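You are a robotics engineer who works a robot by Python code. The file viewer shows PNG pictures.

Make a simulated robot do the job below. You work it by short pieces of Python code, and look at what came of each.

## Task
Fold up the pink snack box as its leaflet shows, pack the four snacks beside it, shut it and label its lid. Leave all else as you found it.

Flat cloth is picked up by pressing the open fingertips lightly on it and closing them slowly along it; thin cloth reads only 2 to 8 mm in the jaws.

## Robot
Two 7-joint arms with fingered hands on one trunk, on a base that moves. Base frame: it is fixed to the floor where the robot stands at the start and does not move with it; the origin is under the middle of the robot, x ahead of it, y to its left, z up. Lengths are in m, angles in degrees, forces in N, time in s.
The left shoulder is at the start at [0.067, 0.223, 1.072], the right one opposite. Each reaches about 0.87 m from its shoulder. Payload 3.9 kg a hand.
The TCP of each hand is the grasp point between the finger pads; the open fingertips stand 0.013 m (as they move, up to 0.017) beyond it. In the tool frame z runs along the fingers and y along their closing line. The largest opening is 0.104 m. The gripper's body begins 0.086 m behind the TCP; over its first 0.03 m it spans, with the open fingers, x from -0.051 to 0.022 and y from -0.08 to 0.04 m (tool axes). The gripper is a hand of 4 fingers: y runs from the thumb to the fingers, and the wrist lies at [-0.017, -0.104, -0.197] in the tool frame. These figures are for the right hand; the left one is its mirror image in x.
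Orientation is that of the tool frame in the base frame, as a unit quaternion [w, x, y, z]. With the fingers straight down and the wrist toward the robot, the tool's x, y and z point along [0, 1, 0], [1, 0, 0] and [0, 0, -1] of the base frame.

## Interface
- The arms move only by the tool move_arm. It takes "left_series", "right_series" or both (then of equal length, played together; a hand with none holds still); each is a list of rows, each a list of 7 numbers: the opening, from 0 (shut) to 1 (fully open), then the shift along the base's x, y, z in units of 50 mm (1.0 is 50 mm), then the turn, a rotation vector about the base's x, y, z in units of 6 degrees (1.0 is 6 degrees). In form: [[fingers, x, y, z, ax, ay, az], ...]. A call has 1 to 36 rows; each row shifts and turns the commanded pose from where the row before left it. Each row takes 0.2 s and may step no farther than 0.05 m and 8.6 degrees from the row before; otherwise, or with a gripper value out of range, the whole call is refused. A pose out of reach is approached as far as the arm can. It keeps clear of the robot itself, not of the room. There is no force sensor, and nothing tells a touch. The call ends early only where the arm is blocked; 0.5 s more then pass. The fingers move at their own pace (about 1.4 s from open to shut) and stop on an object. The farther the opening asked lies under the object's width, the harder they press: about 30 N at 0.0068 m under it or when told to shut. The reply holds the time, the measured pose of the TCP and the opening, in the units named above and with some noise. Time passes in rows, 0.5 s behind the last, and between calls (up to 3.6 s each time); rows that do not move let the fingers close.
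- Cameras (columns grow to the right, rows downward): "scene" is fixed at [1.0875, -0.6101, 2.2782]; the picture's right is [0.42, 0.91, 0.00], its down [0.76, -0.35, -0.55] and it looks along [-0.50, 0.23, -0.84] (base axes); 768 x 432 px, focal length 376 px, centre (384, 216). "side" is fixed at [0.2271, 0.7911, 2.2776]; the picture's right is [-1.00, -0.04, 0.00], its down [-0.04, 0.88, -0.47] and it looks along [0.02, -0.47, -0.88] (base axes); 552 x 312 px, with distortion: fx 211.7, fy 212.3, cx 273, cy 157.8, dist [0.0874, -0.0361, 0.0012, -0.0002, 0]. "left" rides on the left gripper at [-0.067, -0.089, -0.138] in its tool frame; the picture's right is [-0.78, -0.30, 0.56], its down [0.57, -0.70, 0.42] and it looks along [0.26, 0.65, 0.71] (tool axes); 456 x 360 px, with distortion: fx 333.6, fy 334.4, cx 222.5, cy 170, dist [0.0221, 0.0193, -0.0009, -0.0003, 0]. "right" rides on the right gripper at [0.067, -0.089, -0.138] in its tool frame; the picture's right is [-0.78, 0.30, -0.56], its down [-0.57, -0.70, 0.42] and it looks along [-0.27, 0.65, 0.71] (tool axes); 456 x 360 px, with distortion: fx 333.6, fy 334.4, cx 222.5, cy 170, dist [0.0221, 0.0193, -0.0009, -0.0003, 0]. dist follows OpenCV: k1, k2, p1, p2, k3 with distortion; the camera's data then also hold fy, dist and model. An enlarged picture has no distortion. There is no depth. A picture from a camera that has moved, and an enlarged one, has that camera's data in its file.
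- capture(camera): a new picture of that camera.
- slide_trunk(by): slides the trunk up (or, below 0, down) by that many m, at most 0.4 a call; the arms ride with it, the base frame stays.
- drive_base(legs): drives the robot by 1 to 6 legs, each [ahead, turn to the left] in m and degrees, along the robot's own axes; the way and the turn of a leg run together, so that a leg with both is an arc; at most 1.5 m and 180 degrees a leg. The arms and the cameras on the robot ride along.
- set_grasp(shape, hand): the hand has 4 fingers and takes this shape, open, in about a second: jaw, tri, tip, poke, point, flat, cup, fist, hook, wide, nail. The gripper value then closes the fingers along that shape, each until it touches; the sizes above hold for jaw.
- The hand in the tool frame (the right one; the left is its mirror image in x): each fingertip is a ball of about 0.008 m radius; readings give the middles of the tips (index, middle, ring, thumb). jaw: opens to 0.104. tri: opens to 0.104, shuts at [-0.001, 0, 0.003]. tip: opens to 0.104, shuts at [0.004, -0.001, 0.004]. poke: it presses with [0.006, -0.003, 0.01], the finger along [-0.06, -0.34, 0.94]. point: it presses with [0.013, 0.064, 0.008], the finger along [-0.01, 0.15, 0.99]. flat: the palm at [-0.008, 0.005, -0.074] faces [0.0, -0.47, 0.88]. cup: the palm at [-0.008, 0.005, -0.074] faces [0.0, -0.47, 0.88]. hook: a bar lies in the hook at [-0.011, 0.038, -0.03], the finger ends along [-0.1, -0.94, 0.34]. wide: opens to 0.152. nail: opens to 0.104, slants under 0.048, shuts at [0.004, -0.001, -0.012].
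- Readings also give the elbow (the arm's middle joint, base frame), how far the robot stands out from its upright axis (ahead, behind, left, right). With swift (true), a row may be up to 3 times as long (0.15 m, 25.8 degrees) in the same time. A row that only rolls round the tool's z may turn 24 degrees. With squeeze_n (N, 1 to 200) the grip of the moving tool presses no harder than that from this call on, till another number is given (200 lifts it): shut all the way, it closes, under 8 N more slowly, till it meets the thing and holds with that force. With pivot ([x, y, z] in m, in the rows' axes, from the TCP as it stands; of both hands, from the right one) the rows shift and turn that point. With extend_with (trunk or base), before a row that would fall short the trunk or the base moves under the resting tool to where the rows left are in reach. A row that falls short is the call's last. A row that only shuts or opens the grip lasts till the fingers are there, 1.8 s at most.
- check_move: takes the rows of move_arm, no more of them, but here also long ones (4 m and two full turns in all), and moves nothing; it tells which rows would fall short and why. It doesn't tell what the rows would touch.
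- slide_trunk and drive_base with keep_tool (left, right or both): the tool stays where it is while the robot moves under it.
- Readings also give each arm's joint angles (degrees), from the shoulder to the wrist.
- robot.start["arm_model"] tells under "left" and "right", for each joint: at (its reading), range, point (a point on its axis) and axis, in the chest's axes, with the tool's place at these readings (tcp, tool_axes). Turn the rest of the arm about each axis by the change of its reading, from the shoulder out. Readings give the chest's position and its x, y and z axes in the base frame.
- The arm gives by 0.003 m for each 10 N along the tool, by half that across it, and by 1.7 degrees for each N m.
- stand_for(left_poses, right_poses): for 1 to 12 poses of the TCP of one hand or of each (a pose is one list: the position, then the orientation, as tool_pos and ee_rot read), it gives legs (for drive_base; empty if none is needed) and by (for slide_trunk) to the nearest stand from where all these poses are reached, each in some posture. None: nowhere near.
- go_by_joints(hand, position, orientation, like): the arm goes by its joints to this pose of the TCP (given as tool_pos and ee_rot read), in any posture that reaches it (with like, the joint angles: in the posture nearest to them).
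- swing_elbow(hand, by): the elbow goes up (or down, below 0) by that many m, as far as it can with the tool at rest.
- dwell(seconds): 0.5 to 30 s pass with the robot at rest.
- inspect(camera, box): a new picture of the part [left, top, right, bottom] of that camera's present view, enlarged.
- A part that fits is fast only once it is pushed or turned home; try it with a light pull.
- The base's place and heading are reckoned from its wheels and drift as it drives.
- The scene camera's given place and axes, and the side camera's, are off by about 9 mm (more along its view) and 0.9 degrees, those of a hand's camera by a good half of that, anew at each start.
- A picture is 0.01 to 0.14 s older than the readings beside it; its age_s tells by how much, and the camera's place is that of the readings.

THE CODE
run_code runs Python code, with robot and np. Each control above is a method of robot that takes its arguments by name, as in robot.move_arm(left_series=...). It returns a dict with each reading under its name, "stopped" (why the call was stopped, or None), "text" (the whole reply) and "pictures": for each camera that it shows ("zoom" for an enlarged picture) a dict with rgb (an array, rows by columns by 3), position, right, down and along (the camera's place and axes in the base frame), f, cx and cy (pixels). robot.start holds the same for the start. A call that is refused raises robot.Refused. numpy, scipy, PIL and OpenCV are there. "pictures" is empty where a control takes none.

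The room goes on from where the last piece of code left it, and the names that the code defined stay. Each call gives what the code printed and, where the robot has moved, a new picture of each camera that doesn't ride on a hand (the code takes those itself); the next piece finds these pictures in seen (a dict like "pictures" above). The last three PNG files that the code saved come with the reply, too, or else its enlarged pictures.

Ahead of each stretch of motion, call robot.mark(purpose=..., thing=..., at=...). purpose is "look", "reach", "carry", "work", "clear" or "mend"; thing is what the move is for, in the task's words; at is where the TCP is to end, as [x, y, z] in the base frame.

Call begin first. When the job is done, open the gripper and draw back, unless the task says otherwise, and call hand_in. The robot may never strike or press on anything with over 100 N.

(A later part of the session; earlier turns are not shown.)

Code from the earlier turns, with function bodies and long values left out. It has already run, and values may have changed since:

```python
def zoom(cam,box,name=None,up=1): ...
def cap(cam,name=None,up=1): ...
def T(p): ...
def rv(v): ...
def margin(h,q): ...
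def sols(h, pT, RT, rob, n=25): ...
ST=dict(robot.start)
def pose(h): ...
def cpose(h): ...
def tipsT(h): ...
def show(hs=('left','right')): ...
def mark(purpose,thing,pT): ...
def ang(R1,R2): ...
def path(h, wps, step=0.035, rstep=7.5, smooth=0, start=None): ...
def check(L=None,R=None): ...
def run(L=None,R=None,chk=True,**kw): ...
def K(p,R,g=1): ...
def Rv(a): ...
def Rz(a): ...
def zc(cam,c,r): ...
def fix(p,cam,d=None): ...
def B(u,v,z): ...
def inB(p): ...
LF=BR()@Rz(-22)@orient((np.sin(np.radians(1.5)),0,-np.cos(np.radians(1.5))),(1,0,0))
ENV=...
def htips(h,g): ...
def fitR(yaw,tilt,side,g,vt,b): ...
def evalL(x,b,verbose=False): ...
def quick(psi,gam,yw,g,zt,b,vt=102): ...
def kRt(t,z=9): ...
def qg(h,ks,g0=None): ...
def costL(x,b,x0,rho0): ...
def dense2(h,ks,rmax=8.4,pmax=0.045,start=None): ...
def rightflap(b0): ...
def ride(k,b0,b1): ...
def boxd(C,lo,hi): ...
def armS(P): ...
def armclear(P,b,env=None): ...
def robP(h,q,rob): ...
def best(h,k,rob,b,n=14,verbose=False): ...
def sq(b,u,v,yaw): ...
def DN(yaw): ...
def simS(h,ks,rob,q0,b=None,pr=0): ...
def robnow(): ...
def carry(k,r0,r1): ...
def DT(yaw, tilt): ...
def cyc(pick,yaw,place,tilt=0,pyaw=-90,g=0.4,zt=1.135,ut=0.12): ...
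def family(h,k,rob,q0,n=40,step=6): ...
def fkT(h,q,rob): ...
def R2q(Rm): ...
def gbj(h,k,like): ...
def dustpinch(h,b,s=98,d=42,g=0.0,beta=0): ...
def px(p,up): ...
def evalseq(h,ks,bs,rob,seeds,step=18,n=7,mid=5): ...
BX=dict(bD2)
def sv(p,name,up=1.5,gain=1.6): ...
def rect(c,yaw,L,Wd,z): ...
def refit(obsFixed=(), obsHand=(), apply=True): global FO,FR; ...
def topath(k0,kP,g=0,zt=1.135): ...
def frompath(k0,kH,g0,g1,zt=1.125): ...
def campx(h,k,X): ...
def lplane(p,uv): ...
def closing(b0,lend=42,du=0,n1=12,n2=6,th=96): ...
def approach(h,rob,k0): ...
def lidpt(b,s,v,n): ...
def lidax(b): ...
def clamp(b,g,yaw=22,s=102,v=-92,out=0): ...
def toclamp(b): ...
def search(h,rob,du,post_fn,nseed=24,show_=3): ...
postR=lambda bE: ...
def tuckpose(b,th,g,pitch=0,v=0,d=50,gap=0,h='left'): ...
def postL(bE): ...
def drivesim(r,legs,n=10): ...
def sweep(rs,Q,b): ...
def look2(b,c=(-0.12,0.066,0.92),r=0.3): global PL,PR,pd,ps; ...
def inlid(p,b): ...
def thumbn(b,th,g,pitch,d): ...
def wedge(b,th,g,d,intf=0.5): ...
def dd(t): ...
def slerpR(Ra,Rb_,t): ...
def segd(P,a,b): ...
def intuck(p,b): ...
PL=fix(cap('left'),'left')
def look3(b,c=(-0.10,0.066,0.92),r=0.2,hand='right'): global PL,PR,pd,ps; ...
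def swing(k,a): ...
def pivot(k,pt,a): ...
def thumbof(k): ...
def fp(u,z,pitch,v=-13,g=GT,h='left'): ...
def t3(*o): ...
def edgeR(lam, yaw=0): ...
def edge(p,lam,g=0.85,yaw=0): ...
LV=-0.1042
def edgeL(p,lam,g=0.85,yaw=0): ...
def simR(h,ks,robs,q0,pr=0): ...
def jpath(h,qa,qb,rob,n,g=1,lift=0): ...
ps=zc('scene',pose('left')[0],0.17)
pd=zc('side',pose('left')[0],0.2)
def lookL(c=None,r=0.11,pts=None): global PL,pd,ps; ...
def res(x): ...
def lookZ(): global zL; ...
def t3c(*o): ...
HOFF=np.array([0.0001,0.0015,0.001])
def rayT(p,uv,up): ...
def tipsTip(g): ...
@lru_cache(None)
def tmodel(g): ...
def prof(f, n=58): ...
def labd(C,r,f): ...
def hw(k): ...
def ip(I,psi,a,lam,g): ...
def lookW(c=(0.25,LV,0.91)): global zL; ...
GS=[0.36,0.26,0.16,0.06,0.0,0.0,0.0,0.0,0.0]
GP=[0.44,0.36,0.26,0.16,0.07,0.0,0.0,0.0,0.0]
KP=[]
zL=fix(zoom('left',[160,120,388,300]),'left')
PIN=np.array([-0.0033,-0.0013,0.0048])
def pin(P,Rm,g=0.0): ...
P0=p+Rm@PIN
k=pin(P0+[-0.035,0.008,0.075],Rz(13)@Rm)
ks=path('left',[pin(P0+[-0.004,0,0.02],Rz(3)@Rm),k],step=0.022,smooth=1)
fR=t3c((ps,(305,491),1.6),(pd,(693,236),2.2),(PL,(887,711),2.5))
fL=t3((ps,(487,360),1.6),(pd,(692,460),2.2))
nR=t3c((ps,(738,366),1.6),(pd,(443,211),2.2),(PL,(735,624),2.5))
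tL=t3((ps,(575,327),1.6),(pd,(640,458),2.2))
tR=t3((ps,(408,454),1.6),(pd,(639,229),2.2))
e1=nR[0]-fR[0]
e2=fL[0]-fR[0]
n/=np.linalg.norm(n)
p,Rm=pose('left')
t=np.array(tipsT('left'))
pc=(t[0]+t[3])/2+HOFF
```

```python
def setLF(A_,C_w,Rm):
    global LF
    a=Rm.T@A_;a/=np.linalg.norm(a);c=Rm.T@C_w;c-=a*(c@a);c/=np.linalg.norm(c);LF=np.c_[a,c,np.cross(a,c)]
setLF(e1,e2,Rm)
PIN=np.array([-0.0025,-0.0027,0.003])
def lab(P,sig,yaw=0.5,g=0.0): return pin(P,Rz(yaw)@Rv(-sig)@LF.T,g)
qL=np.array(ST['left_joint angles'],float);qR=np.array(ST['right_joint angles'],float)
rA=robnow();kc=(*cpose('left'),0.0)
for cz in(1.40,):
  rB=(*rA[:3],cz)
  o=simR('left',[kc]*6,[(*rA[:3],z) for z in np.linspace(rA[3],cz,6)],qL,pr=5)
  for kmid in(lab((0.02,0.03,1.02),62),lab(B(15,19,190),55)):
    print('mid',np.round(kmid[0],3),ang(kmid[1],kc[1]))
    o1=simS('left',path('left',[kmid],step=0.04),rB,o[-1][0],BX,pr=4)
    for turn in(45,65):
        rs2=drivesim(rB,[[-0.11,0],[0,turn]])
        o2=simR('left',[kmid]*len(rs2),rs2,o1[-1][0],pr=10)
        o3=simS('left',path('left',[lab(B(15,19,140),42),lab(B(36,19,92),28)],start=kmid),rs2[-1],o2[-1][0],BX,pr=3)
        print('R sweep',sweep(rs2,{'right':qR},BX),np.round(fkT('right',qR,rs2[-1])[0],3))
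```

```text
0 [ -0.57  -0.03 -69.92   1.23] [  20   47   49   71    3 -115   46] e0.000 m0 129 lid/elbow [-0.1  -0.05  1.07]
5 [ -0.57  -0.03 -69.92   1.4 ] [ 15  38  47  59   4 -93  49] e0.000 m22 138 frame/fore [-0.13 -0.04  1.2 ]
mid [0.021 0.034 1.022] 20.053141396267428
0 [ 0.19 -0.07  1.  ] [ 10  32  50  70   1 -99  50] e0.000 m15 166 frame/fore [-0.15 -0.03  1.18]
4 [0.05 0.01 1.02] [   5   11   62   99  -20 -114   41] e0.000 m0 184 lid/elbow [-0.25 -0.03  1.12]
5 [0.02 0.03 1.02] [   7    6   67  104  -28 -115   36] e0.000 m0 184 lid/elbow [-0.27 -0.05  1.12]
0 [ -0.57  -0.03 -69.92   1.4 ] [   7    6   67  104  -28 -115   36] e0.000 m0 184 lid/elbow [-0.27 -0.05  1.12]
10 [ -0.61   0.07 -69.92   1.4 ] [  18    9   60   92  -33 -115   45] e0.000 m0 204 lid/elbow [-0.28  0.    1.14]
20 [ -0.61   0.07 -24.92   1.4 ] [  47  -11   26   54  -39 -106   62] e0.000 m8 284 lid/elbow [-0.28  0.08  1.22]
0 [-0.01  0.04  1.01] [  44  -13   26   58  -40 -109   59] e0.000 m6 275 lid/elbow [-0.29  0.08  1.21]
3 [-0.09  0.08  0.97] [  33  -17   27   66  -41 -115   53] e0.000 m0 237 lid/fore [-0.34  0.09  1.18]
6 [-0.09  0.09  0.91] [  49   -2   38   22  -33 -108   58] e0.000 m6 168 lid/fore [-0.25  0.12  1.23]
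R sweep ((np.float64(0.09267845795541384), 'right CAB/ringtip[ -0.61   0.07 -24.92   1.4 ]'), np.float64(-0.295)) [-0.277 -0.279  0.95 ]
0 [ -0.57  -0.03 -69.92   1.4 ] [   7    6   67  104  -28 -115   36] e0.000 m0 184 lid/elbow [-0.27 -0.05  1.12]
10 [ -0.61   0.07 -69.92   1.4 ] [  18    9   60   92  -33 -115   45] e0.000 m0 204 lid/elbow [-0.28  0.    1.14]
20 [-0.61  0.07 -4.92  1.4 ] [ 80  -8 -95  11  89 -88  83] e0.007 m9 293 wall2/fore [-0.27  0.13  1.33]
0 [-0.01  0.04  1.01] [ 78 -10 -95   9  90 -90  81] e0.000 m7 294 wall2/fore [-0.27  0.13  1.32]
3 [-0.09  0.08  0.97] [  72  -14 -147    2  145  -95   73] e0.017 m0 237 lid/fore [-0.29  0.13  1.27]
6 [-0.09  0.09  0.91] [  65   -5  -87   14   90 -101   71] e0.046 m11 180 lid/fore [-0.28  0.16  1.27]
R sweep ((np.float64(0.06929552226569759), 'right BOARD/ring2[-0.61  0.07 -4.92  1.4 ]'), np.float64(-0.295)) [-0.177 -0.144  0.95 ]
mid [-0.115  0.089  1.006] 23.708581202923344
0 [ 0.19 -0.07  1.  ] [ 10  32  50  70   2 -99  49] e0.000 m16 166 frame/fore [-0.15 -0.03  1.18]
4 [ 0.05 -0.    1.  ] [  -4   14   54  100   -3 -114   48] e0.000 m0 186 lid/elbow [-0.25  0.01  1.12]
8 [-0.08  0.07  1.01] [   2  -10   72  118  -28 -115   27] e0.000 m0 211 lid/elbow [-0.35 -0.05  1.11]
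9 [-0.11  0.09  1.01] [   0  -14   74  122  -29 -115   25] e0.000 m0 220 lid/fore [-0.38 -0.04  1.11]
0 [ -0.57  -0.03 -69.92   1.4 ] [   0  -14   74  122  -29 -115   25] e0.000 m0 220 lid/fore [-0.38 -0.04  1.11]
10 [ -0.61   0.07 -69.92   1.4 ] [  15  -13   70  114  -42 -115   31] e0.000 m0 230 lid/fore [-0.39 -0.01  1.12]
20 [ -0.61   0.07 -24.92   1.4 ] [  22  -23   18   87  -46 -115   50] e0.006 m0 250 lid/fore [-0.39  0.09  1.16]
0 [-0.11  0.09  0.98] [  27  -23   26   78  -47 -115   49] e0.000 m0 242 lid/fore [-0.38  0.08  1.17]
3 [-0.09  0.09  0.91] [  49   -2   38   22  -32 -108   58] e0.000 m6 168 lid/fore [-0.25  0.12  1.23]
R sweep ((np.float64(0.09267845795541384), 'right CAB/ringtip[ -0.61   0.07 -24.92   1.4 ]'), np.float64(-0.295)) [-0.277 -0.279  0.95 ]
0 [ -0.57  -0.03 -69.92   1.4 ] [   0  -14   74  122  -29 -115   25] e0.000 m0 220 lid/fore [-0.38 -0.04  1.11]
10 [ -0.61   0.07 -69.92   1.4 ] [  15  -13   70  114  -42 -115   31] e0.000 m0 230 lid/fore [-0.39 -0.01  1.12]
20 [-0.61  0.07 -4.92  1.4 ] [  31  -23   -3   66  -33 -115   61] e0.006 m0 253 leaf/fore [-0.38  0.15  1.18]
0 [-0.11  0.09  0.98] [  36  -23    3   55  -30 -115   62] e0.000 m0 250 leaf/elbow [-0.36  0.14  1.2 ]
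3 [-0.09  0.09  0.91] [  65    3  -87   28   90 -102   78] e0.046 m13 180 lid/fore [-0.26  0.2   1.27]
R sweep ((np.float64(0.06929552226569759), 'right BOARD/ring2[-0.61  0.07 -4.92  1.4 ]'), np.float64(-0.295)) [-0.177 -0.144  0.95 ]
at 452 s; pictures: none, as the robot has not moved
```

```python
show();print(robnow());print(LF,PIN);print(ENV)
```

```text
t 451.9 stopped None robot [0.1266, 0.1708, -47.9] chest [0.1279, 0.175, 1.2323]
left tip p [ 0.2208 -0.092   0.9994] err mm [-0.2  0.1 -1.1] rot err [ 0.2 -0.1 -0.1] w 0.0 q [19.9, 46.6, 48.8, 70.6, 3.5, -114.4, 45.6] elb [-0.1  -0.05  1.07]
   tips [[223.9, -97.6, 996.0], [236.6, -73.1, 1051.6], [228.1, -57.2, 1060.1], [213.6, -94.4, 999.6]]
right tip p [-0.585  -0.5152  0.7818] err mm [ 0.5  0.9 -0.9] rot err [-0.   0.1  0.1] w 0.0779 q [19.7, 66.8, -53.9, 97.7, 122.0, -33.7, 36.4] elb [-0.96 -0.35  1.11]
   tips [[-562.9, -550.8, 756.1], [-627.3, -534.5, 789.7], [-645.2, -528.0, 780.8], [-595.2, -479.7, 814.6]]
(np.float64(-0.5725080785397082), np.float64(-0.03272491196018417), np.float64(-69.91676202833138), np.float64(1.2323))
[[-0.0209  0.6934  0.7203]
 [-0.0851  0.7166 -0.6923]
 [-0.9962 -0.0758  0.044 ]] [-0.0025 -0.0027  0.003 ]
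{'board': ([-0.263, -0.177, 0.79], [0.27, 0.8, 0.8125]), 'cab': ([-0.28, -0.25, 0], [0.295, 0.88, 0.8005]), 'printer': ([0.149, -0.165, 0.8], [0.268, -0.044, 0.886]), 'sill': ([0.2795, -1.5, 0.85], [0.6, 0.187, 0.879]), 'rail': ([0.266, -0.177, 0.8], [0.28, 0.8, 0.845]), 'leaf': ([-0.217, 0.385, 0.8], [0.208, 0.47, 1.078]), 'rib1': ([-0.14, 0.357, 0.8], [-0.125, 0.4, 0.88]), 'rib2': ([0.115, 0.357, 0.8], [0.13, 0.4, 0.88]), 'rib1b': ([-0.14, 0.375, 0.8], [-0.125, 0.4, 0.97]), 'rib2b': ([0.115, 0.375, 0.8], [0.13, 0.4, 0.97]), 'wall': ([-1.5, 0.885, 0], [0.6, 1.0, 2.5]), 'wall2': ([0.339, 0.159, 0], [0.6, 0.9, 2.5]), 'frame': ([0.4, -1.5, 0.87], [0.6, 0.19, 2.2]), 'handle': ([0.35, -0.63, 1.15], [0.42, -0.56, 1.36])}
at 452 s; pictures: none, as the robot has not moved
```

```python
p=cap('scene');sv(p,'a.png',2,1.2)
ps=zc('scene',(0.22,-0.09,0.96),0.13);sv(ps,'b.png',1.6,1.2)
PL=fix(cap('left'),'left');sv(PL,'c.png',2.2,1.4)
```

```text
at 452 s; pictures: a.png, b.png, c.png
```

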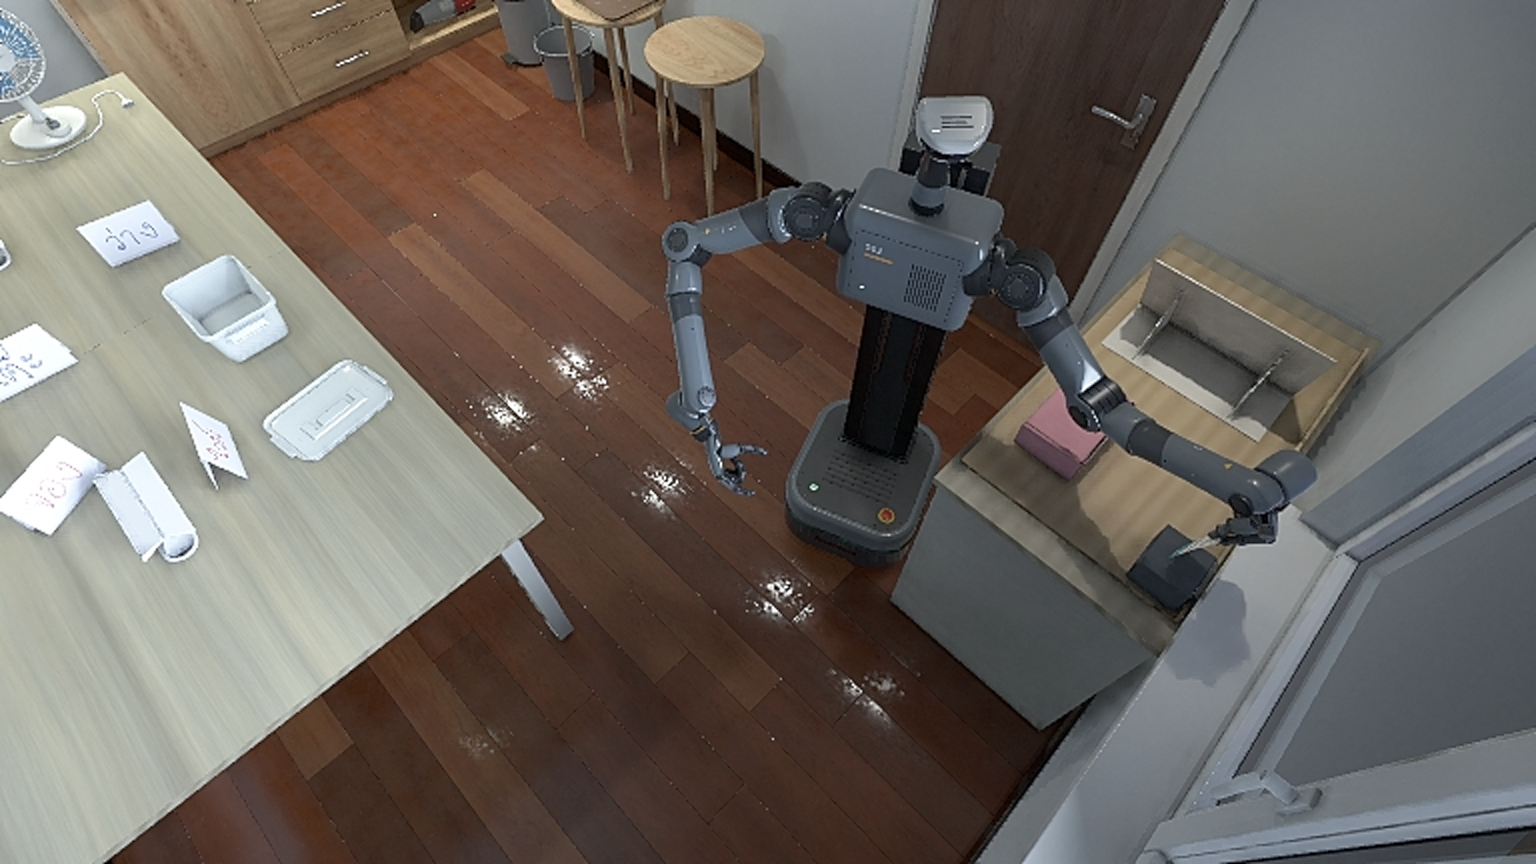

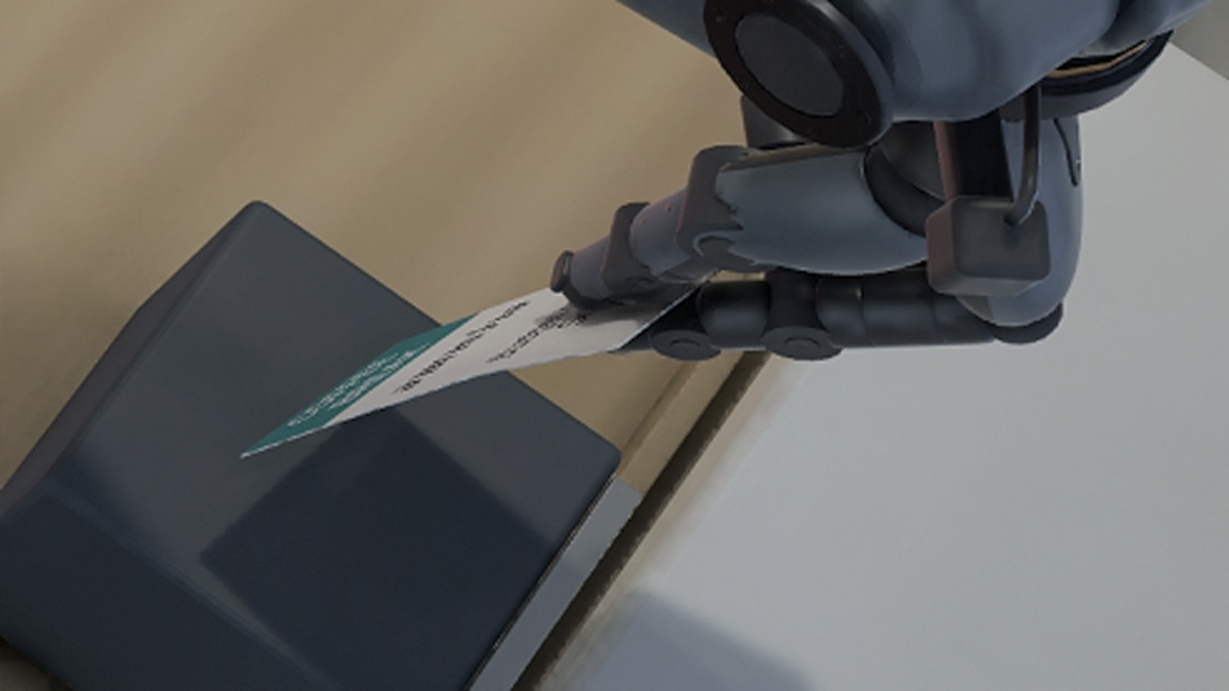

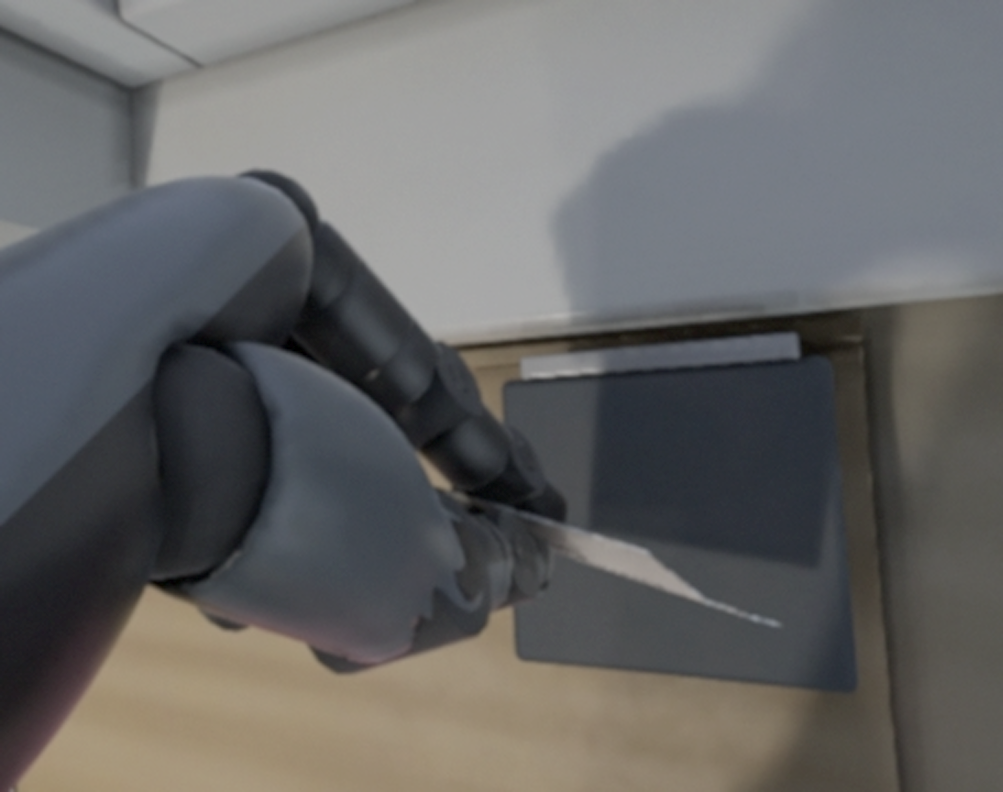

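```python
p1=zc('scene',(0.0,0.42,0.95),0.24);sv(p1,'a.png',1.8,1.3)
p2=zc('side',B(0,0,70),0.16);sv(p2,'b.png',2.2,1.3)
p3=zc('side',(0.22,-0.09,0.96),0.14);sv(p3,'c.png',2.2,1.3)
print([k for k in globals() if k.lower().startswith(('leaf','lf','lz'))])
import os;print(os.listdir('.'))
```

```text
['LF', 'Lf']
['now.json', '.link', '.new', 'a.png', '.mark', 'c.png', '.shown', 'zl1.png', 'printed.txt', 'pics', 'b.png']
at 452 s; pictures: a.png, b.png, c.png
```

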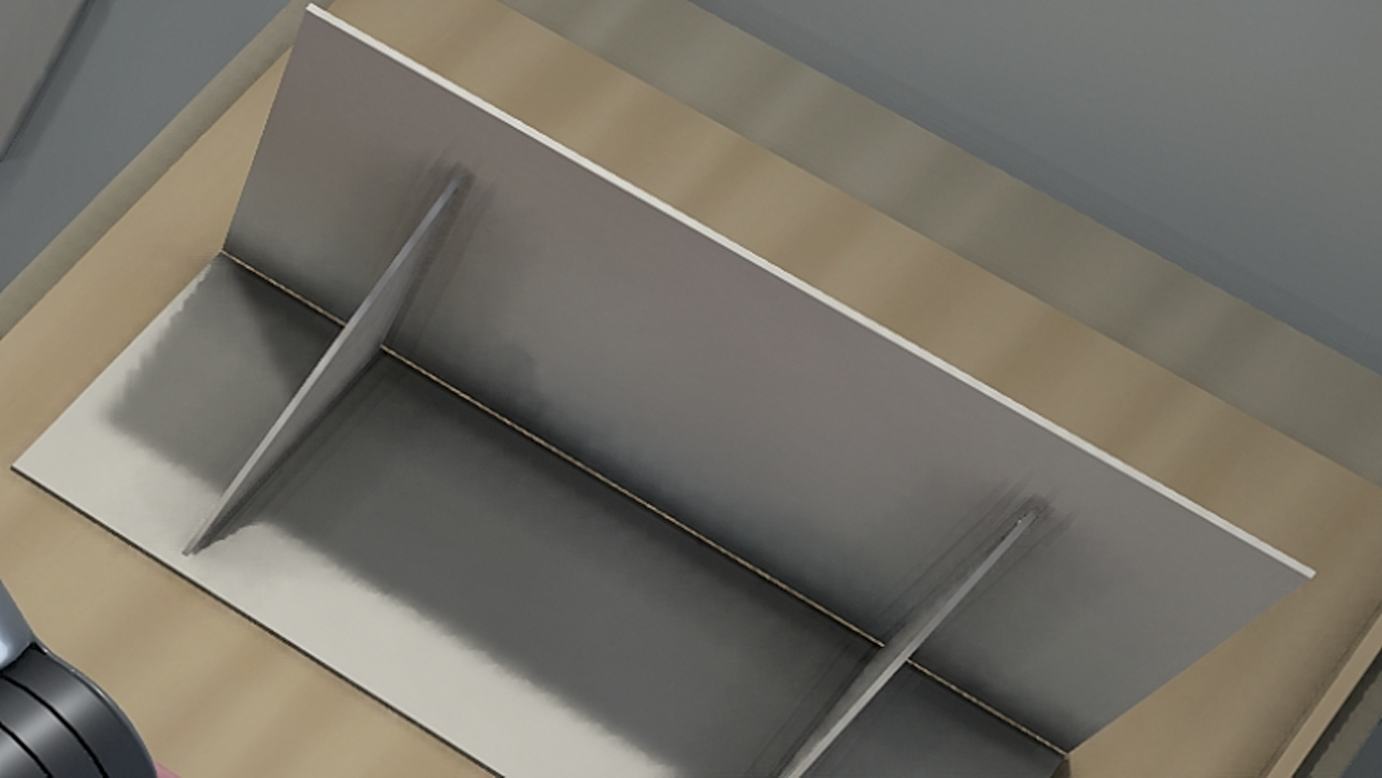

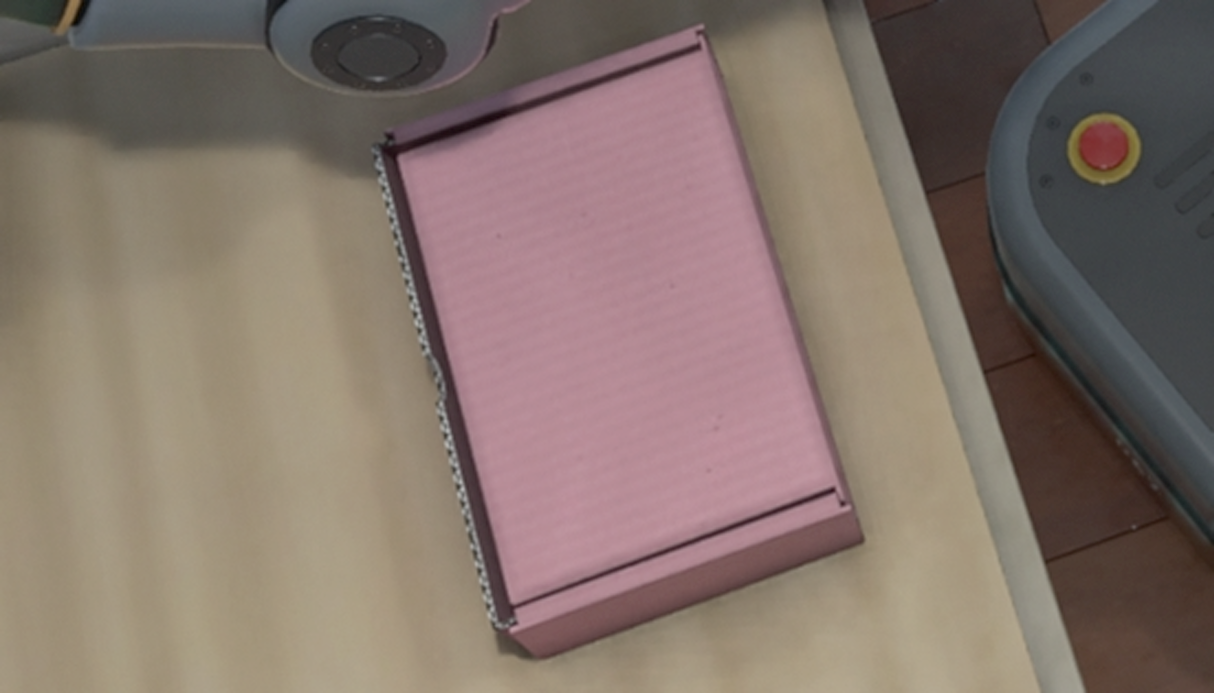

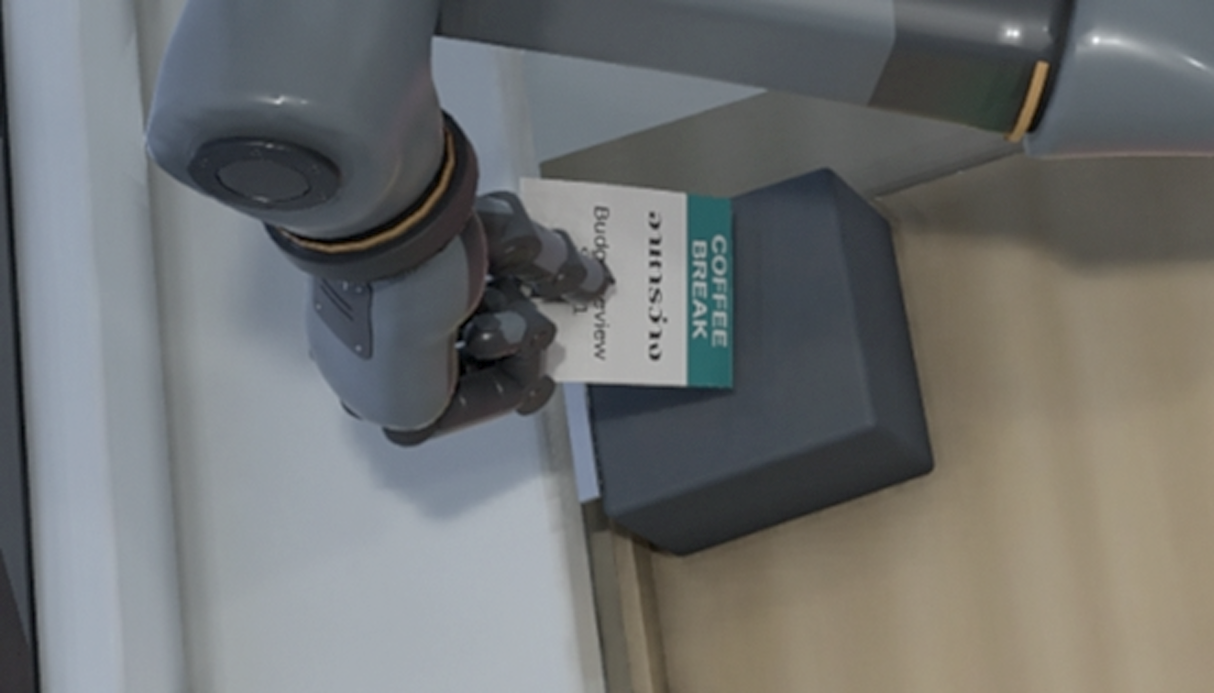

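```python
p1=zc('side',(0.0,0.44,0.95),0.22);sv(p1,'a.png',2.6,1.1)
p=cap('side');sv(p,'b.png',2.4,1.1)
```

```text
at 452 s; pictures: a.png, b.png
```

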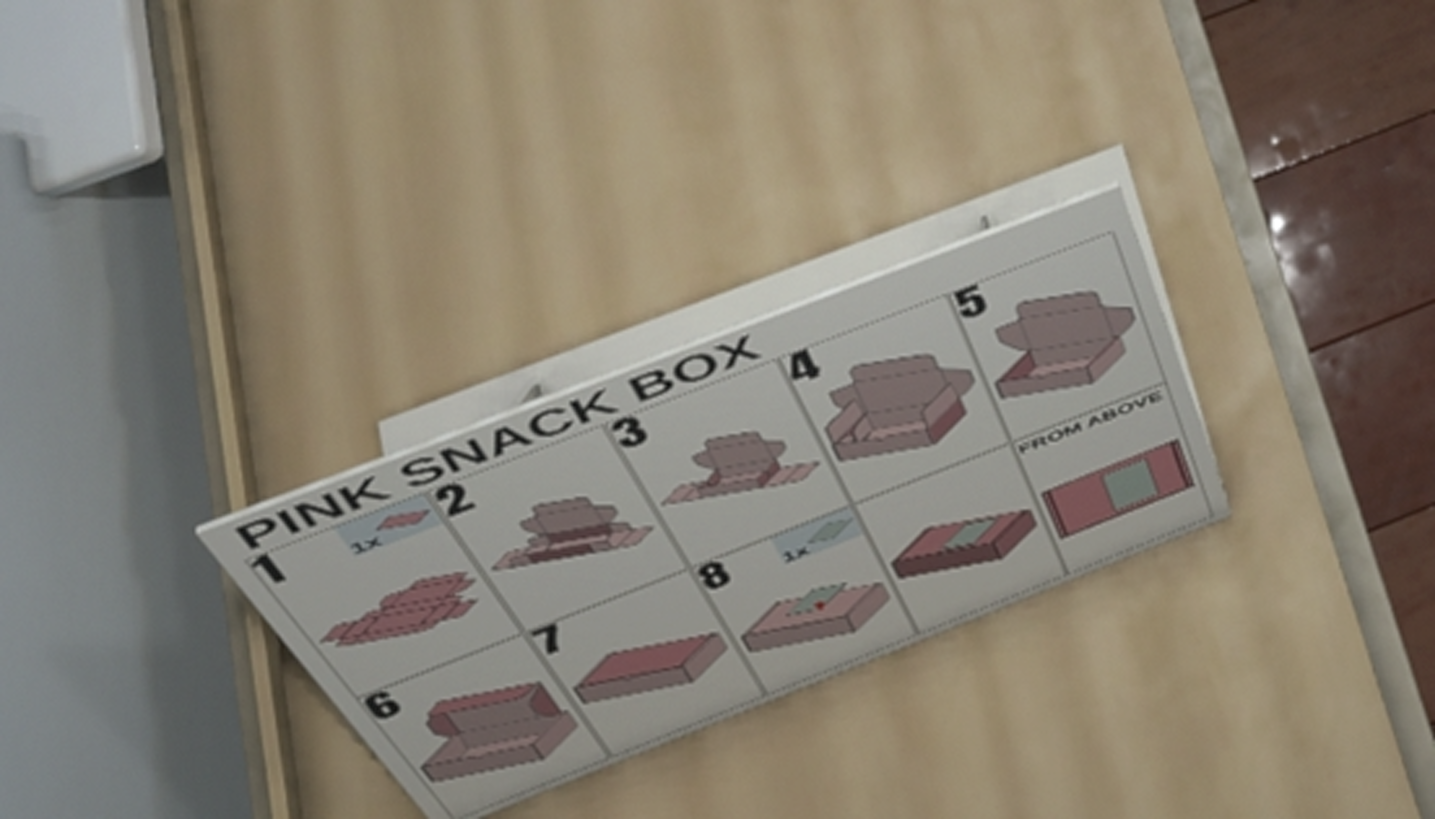

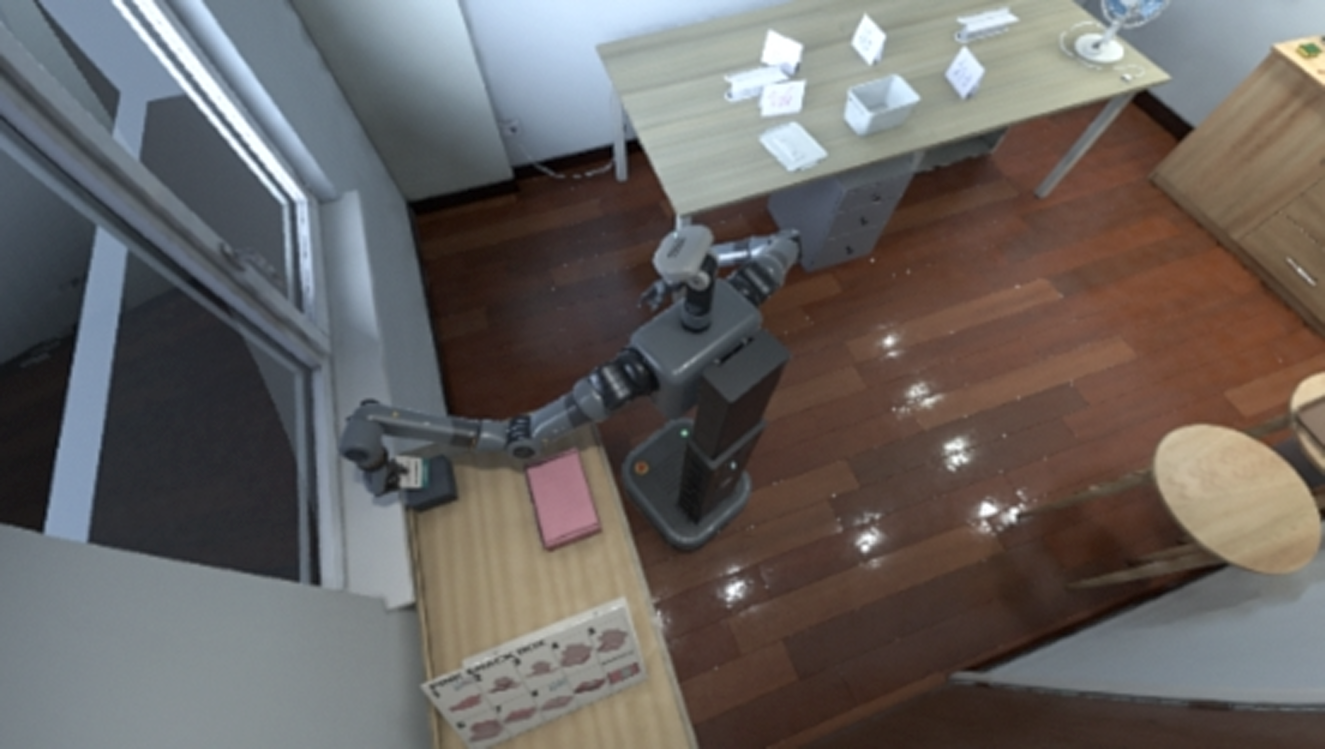

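```python
kA=lab(B(25,19,135),42);kB=lab(B(36,19,92),28)
print(np.round(kB[1],2),np.round(inB(kB[0]+kB[1]@np.array([0.017,-0.104,-0.197]))))
def bestq(h,k,rob,n=10):
    S=sols(h,k[0],k[1],rob,n)
    if not S: return None
    F=family(h,k,rob,S[0][1])
    F=[(min(margin(h,q),20)+min(armclear(robP(h,q,rob),BX)[0]*1000,50)*0.2,q) for q in F]
    F.sort(key=lambda t:-t[0]);return F[0][1]
for hd,u,v in [(-70,-0.573,-0.033),(-50,-0.61,0.07),(-40,-0.60,0.04),(-30,-0.58,0.04),(-15,-0.56,0.04),(0,-0.54,0.07),(0,-0.54,-0.1)]:
    for z in (1.232,1.32,1.40):
        rob=(u,v,hd,z);o=[]
        for k in (kA,kB):
            q=bestq('left',k,rob,8)
            o.append(None if q is None else (np.round(q).astype(int).tolist(),round(margin('left',q)),round(armclear(robP('left',q,rob),BX)[0]*1000)))
        print(rob,o)
```

```text
[[-0.36  0.24 -0.9 ]
 [ 0.69  0.72 -0.08]
 [ 0.63 -0.65 -0.43]] [184. -25. 256.]
(-0.573, -0.033, -70, 1.232) [([58, 16, 116, 112, -90, -92, -17], 23, 195), ([23, 127, -91, 116, 128, -67, 73], 20, 169)]
(-0.573, -0.033, -70, 1.32) [([59, 14, 129, 127, 97, 81, 151], 17, 216), ([38, 109, -124, 88, -43, 59, -129], 23, 169)]
(-0.573, -0.033, -70, 1.4) [([38, 111, -125, 98, -53, 41, -114], 22, 216), ([31, 93, -126, 77, -30, 53, -134], 21, 169)]
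(-0.61, 0.07, -50, 1.232) [([93, 105, -125, 101, -71, 88, -91], 22, 206), ([88, 91, -124, 102, 124, -85, 93], 23, 169)]
(-0.61, 0.07, -50, 1.32) [([84, -9, 129, 93, -105, -79, 21], 14, 216), ([67, 80, -123, 73, -52, 79, -110], 24, 169)]
(-0.61, 0.07, -50, 1.4) [([69, 82, -125, 84, -63, 64, -95], 22, 216), ([58, 67, -125, 58, -44, 74, -116], 22, 169)]
(-0.6, 0.04, -40, 1.232) [([95, 94, -124, 99, -70, 87, -91], 23, 209), ([88, -7, 130, 80, -118, -92, 21], 16, 166)]
(-0.6, 0.04, -40, 1.32) [([82, 84, -123, 92, -69, 76, -92], 24, 216), ([71, 70, -123, 70, -54, 81, -110], 24, 169)]
(-0.6, 0.04, -40, 1.4) [([73, 73, -125, 82, -65, 66, -95], 22, 216), ([70, 56, -124, 73, 130, -72, 83], 23, 169)]
(-0.58, 0.04, -30, 1.232) [([98, 77, -125, 96, -65, 85, -89], 22, 211), ([97, -15, 140, 78, -124, -90, 28], 7, 168)]
(-0.58, 0.04, -30, 1.32) [([94, 68, -125, 109, 113, -72, 109], 22, 216), ([76, 57, -123, 67, -54, 84, -107], 24, 169)]
(-0.58, 0.04, -30, 1.4) [([77, 60, -124, 78, -65, 69, -92], 23, 216), ([74, 43, -125, 69, 130, -74, 84], 22, 169)]
(-0.56, 0.04, -15, 1.232) [([113, 48, -127, 105, 130, -76, 104], 20, 216), ([101, 38, -126, 84, 139, -85, 89], 21, 169)]
(-0.56, 0.04, -15, 1.32) [([93, 45, -125, 80, -60, 77, -92], 22, 216), ([89, 30, -126, 72, 135, -81, 87], 21, 169)]
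(-0.56, 0.04, -15, 1.4) [([89, 36, -125, 89, 118, -67, 105], 22, 216), ([76, 21, -124, 54, 131, -82, 82], 23, 169)]
(-0.54, 0.07, 0, 1.232) [([109, 24, -127, 73, -45, 84, -97], 20, 214), ([94, 14, -127, 48, -42, 98, -110], 17, 160)]
(-0.54, 0.07, 0, 1.32) [([97, 18, -126, 64, -51, 80, -97], 21, 216), ([89, 0, -127, 46, 140, -91, 81], 20, 169)]
(-0.54, 0.07, 0, 1.4) [([93, 8, -125, 70, 128, -72, 98], 22, 216), None]
(-0.54, -0.1, 0, 1.232) [([103, 52, -124, 87, -65, 85, -103], 23, 216), ([100, 36, -125, 84, 129, -87, 80], 22, 169)]
(-0.54, -0.1, 0, 1.32) [([93, 45, -125, 79, -67, 78, -103], 22, 216), ([81, 31, -124, 52, -61, 90, -119], 23, 169)]
(-0.54, -0.1, 0, 1.4) [([83, 37, -125, 68, -69, 74, -104], 22, 216), ([69, 19, -126, 30, -60, 89, -126], 21, 169)]
at 452 s; pictures: none, as the robot has not moved
```

```python
rob=robnow()
def rpose(P,tilt,az,roll,g=0.0,tip=np.array([0.007,0.008,0.004])):
    # fingers point toward azimuth az, tilted 'tilt' from straight down; roll about tool z
    Rm=Rz(az)@Rv(-tilt)@DN(0)@rv(np.radians(roll)*np.array([0,0,1.]))
    return K(np.array(P)-Rm@tip,Rm,g)
print(np.round(rpose(B(-45,19,82),30,0,0)[1],2))
res=[]
for tilt in (0,20,40,55):
  for az in (20,45,70,95):
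    for roll in (0,-45,45):
        k=rpose(B(-45,19,82),tilt,az,roll);q=bestq('right',k,rob,5)
        if q is not None: res.append((round(margin('right',q)),tilt,az,roll,np.round(q).astype(int).tolist(),np.round(robP('right',q,rob)[3],2).tolist(),round(armclear(robP('right',q,rob),BX)[0]*1000)))
res.sort(key=lambda t:-t[0])
for r in res[:20]: print(r)
```

```text
[[ 0.    0.87  0.5 ]
 [ 1.    0.    0.  ]
 [ 0.    0.5  -0.87]]
(17, 55, 20, 0, [-16, -6, -92, 90, 32, -5, -47], [-0.73, -0.08, 0.96], 110)
(17, 55, 20, 45, [-31, -6, -87, 92, 102, 14, -96], [-0.74, -0.02, 0.99], 133)
(16, 55, 45, 45, [-14, -7, -94, 84, -9, -8, 31], [-0.72, -0.09, 0.96], 115)
(14, 40, 20, 0, [-10, -9, -98, 86, -21, -20, 14], [-0.7, -0.1, 0.96], 140)
(13, 40, 45, 45, [-9, -10, -98, 87, -20, -28, 42], [-0.7, -0.1, 0.96], 140)
(13, 55, 20, -45, [17, -10, -95, 92, 54, -20, -72], [-0.65, -0.22, 0.96], 102)
(11, 55, 45, 0, [30, -12, -105, 76, 12, 13, 18], [-0.62, -0.26, 0.99], 74)
(10, 40, 45, 0, [27, -13, -97, 89, 43, -20, -17], [-0.62, -0.25, 0.98], 99)
(9, 40, 70, 45, [29, -14, -97, 88, 35, -25, 23], [-0.61, -0.25, 0.99], 101)
(8, 40, 20, -45, [27, -15, -97, 91, 37, -30, -39], [-0.61, -0.24, 0.99], 116)
(5, 20, 20, 45, [-59, -18, -92, 71, -84, -36, 54], [-0.69, 0.07, 1.08], 169)
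(4, 20, 20, 0, [-15, -19, -100, 86, -13, -49, 3], [-0.66, -0.07, 0.98], 156)
(3, 20, 45, 45, [-27, -20, -99, 83, -26, -50, 21], [-0.67, -0.02, 1.0], 161)
(0, 20, 45, 0, [71, -23, -104, 86, 29, -22, 42], [-0.52, -0.31, 1.11], 130)
(0, 20, 70, 45, [23, -23, -97, 87, 22, -51, 21], [-0.59, -0.21, 0.99], 138)
(0, 55, 45, -45, [48, -23, -104, 57, -21, 39, 28], [-0.55, -0.27, 1.04], 74)
at 452 s; pictures: none, as the robot has not moved
```

```python
print('cams',np.round(T(p3['position']),2),np.round(T(ps['position']),2))
rob=robnow();qL=np.array(ST['left_joint angles']);qR=np.array(ST['right_joint angles'])
kH=lab(B(12,19,185),52)
ks=dense2('left',[K(cpose('left')[0]+[-0.01,0.005,0.04],cpose('left')[1],0),kH],rmax=6,pmax=0.035)
o=simS('left',ks,rob,qL,BX,pr=2)
print('family at kH')
for q in family('left',kH,rob,o[-1][0],n=30,step=12)[::2]: print(np.round(q).astype(int),round(margin('left',q)),np.round(robP('left',q,rob)[3],2))
print(check(L=ks))
```

```text
cams [-0.25  0.5   2.28] [ 0.02 -1.13  2.29]
0 [ 0.22 -0.09  1.02] [  31   43   58   69  -15 -115   35] e0.000 m0 143 frame/fore [-0.1  -0.1   1.08]
2 [ 0.18 -0.07  1.04] [  43   36   71   75  -41 -115   20] e0.000 m0 172 frame/fore [-0.11 -0.15  1.1 ]
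4 [ 0.12 -0.04  1.03] [  46   29   79   87  -56 -115    9] e0.000 m0 187 lid/elbow [-0.14 -0.18  1.08]
6 [ 0.06 -0.01  1.02] [  47   23   84   98  -65 -115    1] e0.000 m0 184 lid/elbow [-0.16 -0.19  1.07]
8 [0.   0.02 1.02] [  45   18   88  108  -70 -115   -7] e0.000 m0 173 lid/elbow [-0.18 -0.2   1.05]
10 [-0.06  0.06  1.01] [  42   13   92  118  -73 -115  -13] e0.000 m0 155 lid/elbow [-0.2  -0.19  1.03]
12 [-0.12  0.09  1.  ] [  38    9   96  126  -74 -115  -19] e0.000 m0 132 lid/elbow [-0.22 -0.18  1.01]
family at kH
[  38    9   96  126  -74 -115  -19] 0 [-0.22 -0.18  1.01]
[  52   12  104  125  -83 -101  -22] 14 [-0.2  -0.23  1.07]
[ 67  17 111 125 -92 -87 -23] 19 [-0.19 -0.26  1.14]
[  81   24  117  125 -102  -73  -21] 19 [-0.17 -0.28  1.21]
[  95   31  121  125 -113  -59  -16] 19 [-0.16 -0.27  1.29]
[ 108   37  124  126 -125  -48   -8] 18 [-0.16 -0.25  1.36]
[ 119   43  126  127 -139  -39    3] 17 [-0.16 -0.22  1.41]
[ 129   47  126  130 -155  -33   17] 9 [-0.17 -0.18  1.44]
every row is in reach
True
at 452 s; pictures: scene, side
```

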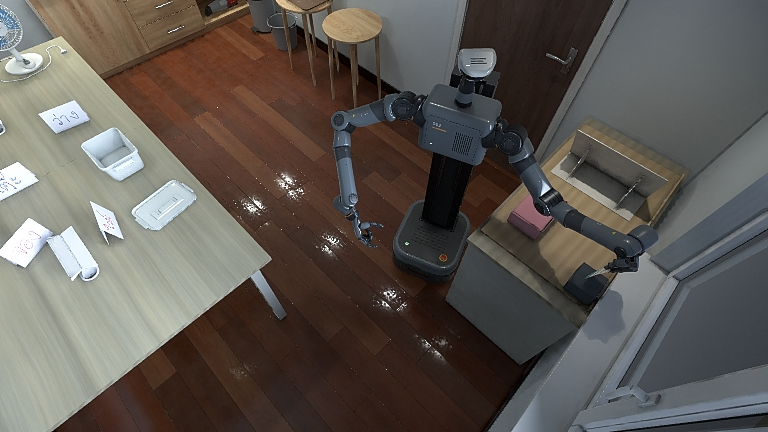

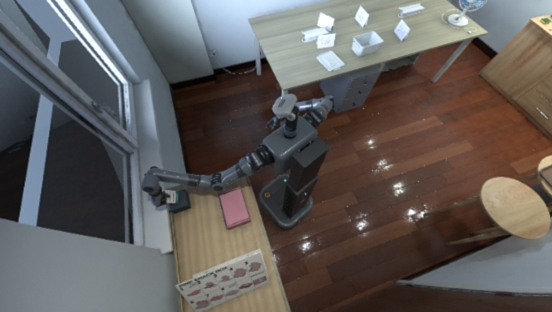

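```python
for turn in (22,30,38):
    rs=drivesim(rob,[[-0.10,0],[0,turn]],6);r1=rs[-1]
    print('TURN',turn,np.round(r1,3),sweep(rs,{},BX)[1])
    o=simR('left',[kH]*len(rs),rs,[74,20,114,125,-97,-80,-22],pr=6)
    o2=simS('left',[kA,kB],r1,o[-1][0],BX,pr=1)
    for q in family('left',kB,r1,o2[-1][0],n=30,step=12)[::2]: print('   fam',np.round(q).astype(int),round(margin('left',q)),np.round(robP('left',q,r1)[3],2))
    for yaw in (0,):
        for nm,k in (('pin',fp(-45,82,0,19,0.5,'right')),('end',fp(50,82,0,19,0.5,'right')),('endL',fp(50,82,0,40,0.5,'right'))):
            q=bestq('right',k,r1,8)
            print('   R',nm,None if q is None else (np.round(q).astype(int),round(margin('right',q)),np.round(robP('right',q,r1)[3],2)))
```

```text
TURN 22 [ -0.607   0.061 -47.917   1.232] -0.293
0 [ -0.57  -0.03 -69.92   1.23] [ 74  20 114 125 -97 -80 -22] e0.000 m19 270 lid/fore [-0.18 -0.27  1.17]
6 [ -0.61   0.06 -69.92   1.23] [  80    7  112  120 -101  -85   -4] e0.000 m23 269 lid/fore [-0.28 -0.22  1.18]
12 [ -0.61   0.06 -47.92   1.23] [  91  -23  110  114 -103  -90   12] e0.000 m0 270 lid/fore [-0.34 -0.14  1.2 ]
0 [-0.1   0.09  0.95] [  85  -15  114  101 -104  -92   14] e0.000 m7 214 lid/fore [-0.3  -0.13  1.18]
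1 [-0.09  0.09  0.91] [  77   -5  119   82 -107  -99   17] e0.000 m16 162 lid/fore [-0.25 -0.1   1.15]
   fam [  61   -9   96   82  -91 -112   14] 3 [-0.27 -0.07  1.09]
   fam [  72   -7  111   82 -102 -103   15] 12 [-0.26 -0.09  1.13]
   fam [  82   -2  126   82 -113  -94   18] 21 [-0.24 -0.1   1.18]
   fam [  91    5  140   83 -126  -86   23] 7 [-0.22 -0.1   1.22]
   R pin (array([ 81,  -7, -98, 101,  32, -71,  92]), 16, array([-0.45, -0.25,  1.16]))
   R end (array([ 92, -17, -98,  78,  46, -56,  86]), 6, array([-0.42, -0.2 ,  1.2 ]))
   R endL (array([ 67, -23, -87,  71,  28, -68,  69]), 0, array([-0.45, -0.17,  1.11]))
TURN 30 [ -0.607   0.061 -39.917   1.232] -0.292
0 [ -0.57  -0.03 -69.92   1.23] [ 74  20 114 125 -97 -80 -22] e0.000 m19 270 lid/fore [-0.18 -0.27  1.17]
6 [ -0.61   0.06 -69.92   1.23] [  80    7  112  120 -101  -85   -4] e0.000 m23 269 lid/fore [-0.28 -0.22  1.18]
12 [ -0.61   0.06 -39.92   1.23] [ 114  -22  134  109 -117  -78   23] e0.000 m0 274 lid/fore [-0.35 -0.12  1.28]
0 [-0.1   0.09  0.95] [ 104  -14  137   96 -119  -81   24] e0.000 m9 216 lid/fore [-0.29 -0.1   1.26]
1 [-0.09  0.09  0.91] [  93   -3  139   78 -125  -89   27] e0.000 m7 168 lid/fore [-0.23 -0.07  1.22]
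   fam [  64  -15   92   76  -90 -114   20] 1 [-0.28 -0.05  1.1 ]
   fam [  74  -14  108   76 -101 -105   21] 9 [-0.27 -0.06  1.13]
   fam [  84  -10  124   77 -113  -97   23] 13 [-0.25 -0.07  1.18]
   fam [  93   -3  139   78 -125  -89   27] 8 [-0.23 -0.07  1.22]
   R pin (array([ 108,   -3, -108,  107,   43,  -57,  117]), 20, array([-0.39, -0.21,  1.29]))
   R end (array([ 87,  -8, -97,  85,  41, -61,  89]), 15, array([-0.4 , -0.22,  1.19]))
   R endL (array([  88,  -13,  -83,   65, -130,   60, -114]), 10, array([-0.39, -0.19,  1.2 ]))
TURN 38 [ -0.607   0.061 -31.917   1.232] -0.292
0 [ -0.57  -0.03 -69.92   1.23] [ 74  20 114 125 -97 -80 -22] e0.000 m19 270 lid/fore [-0.18 -0.27  1.17]
6 [ -0.61   0.06 -69.92   1.23] [  80    7  112  120 -101  -85   -4] e0.000 m23 269 lid/fore [-0.28 -0.22  1.18]
12 [ -0.61   0.06 -31.92   1.23] [ 124  -23  147  103 -124  -75   30] e0.003 m0 275 lid/fore [-0.35 -0.08  1.31]
0 [-0.1   0.09  0.95] [ 112  -16  147   90 -127  -79   32] e0.000 m0 216 lid/fore [-0.3  -0.07  1.29]
1 [-0.09  0.09  0.91] [  98   -6  147   71 -132  -89   34] e0.000 m0 168 lid/fore [-0.24 -0.03  1.24]
   fam [  72  -20   98   69  -96 -111   25] 3 [-0.28 -0.03  1.12]
   fam [  82  -17  115   69 -107 -103   27] 6 [-0.27 -0.04  1.16]
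   fam [  91  -13  131   70 -119  -96   30] 10 [-0.25 -0.04  1.2 ]
   fam [  98   -6  147   71 -132  -89   34] 0 [-0.24 -0.03  1.24]
   R pin (array([ 127,   -2, -118,  112,   46,  -45,  138]), 21, array([-0.38, -0.15,  1.37]))
   R end (array([ 112,   -2, -114,   93,   53,  -45,  113]), 21, array([-0.36, -0.18,  1.31]))
   R endL (array([  98,   -3, -105,   90,   48,  -57,  103]), 20, array([-0.36, -0.2 ,  1.25]))
at 452 s; pictures: none, as the robot has not moved
```

```python
def labpts(k):
    P=k[0]+k[1]@PIN;M=k[1]@LF
    return np.array([P+M@np.array([a,c,0]) for a in(0.021,-0.093) for c in(-0.038,0.038)])
print(np.round(labpts((*pose('left'),0)),3))
F=family('left',kH,rob,[23,127,-91,116,128,-67,73],n=40,step=10)
for q in F[::2]:
    js=jpath('left',qL,q,rob,20,0);P=np.array([k[0] for k in js]);a=cpose('left')[0];d=(kH[0]-a)/np.linalg.norm(kH[0]-a)
    dev=np.linalg.norm(np.cross(P-a,d),axis=1).max();zl=min(labpts(k)[:,2].min() for k in js)
    print(np.round(q).astype(int),round(margin('left',q)),np.round(robP('left',q,rob)[3],2),'dev %.2f zmin %.3f labz %.3f umax %.2f rot %.0f'%(dev,P[:,2].min(),zl,P[:,0].max(),max(ang(k[1],kH[1]) for k in js)))
```

```text
[[ 0.218 -0.129  1.025]
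 [ 0.235 -0.057  1.009]
 [ 0.177 -0.144  0.92 ]
 [ 0.194 -0.072  0.903]]
[ 22 147 -86 139 115 -55  92] 0 [-0.18  0.09  1.45] dev 0.29 zmin 0.944 labz 0.871 umax 0.26 rot 77
at 452 s; pictures: none, as the robot has not moved
```

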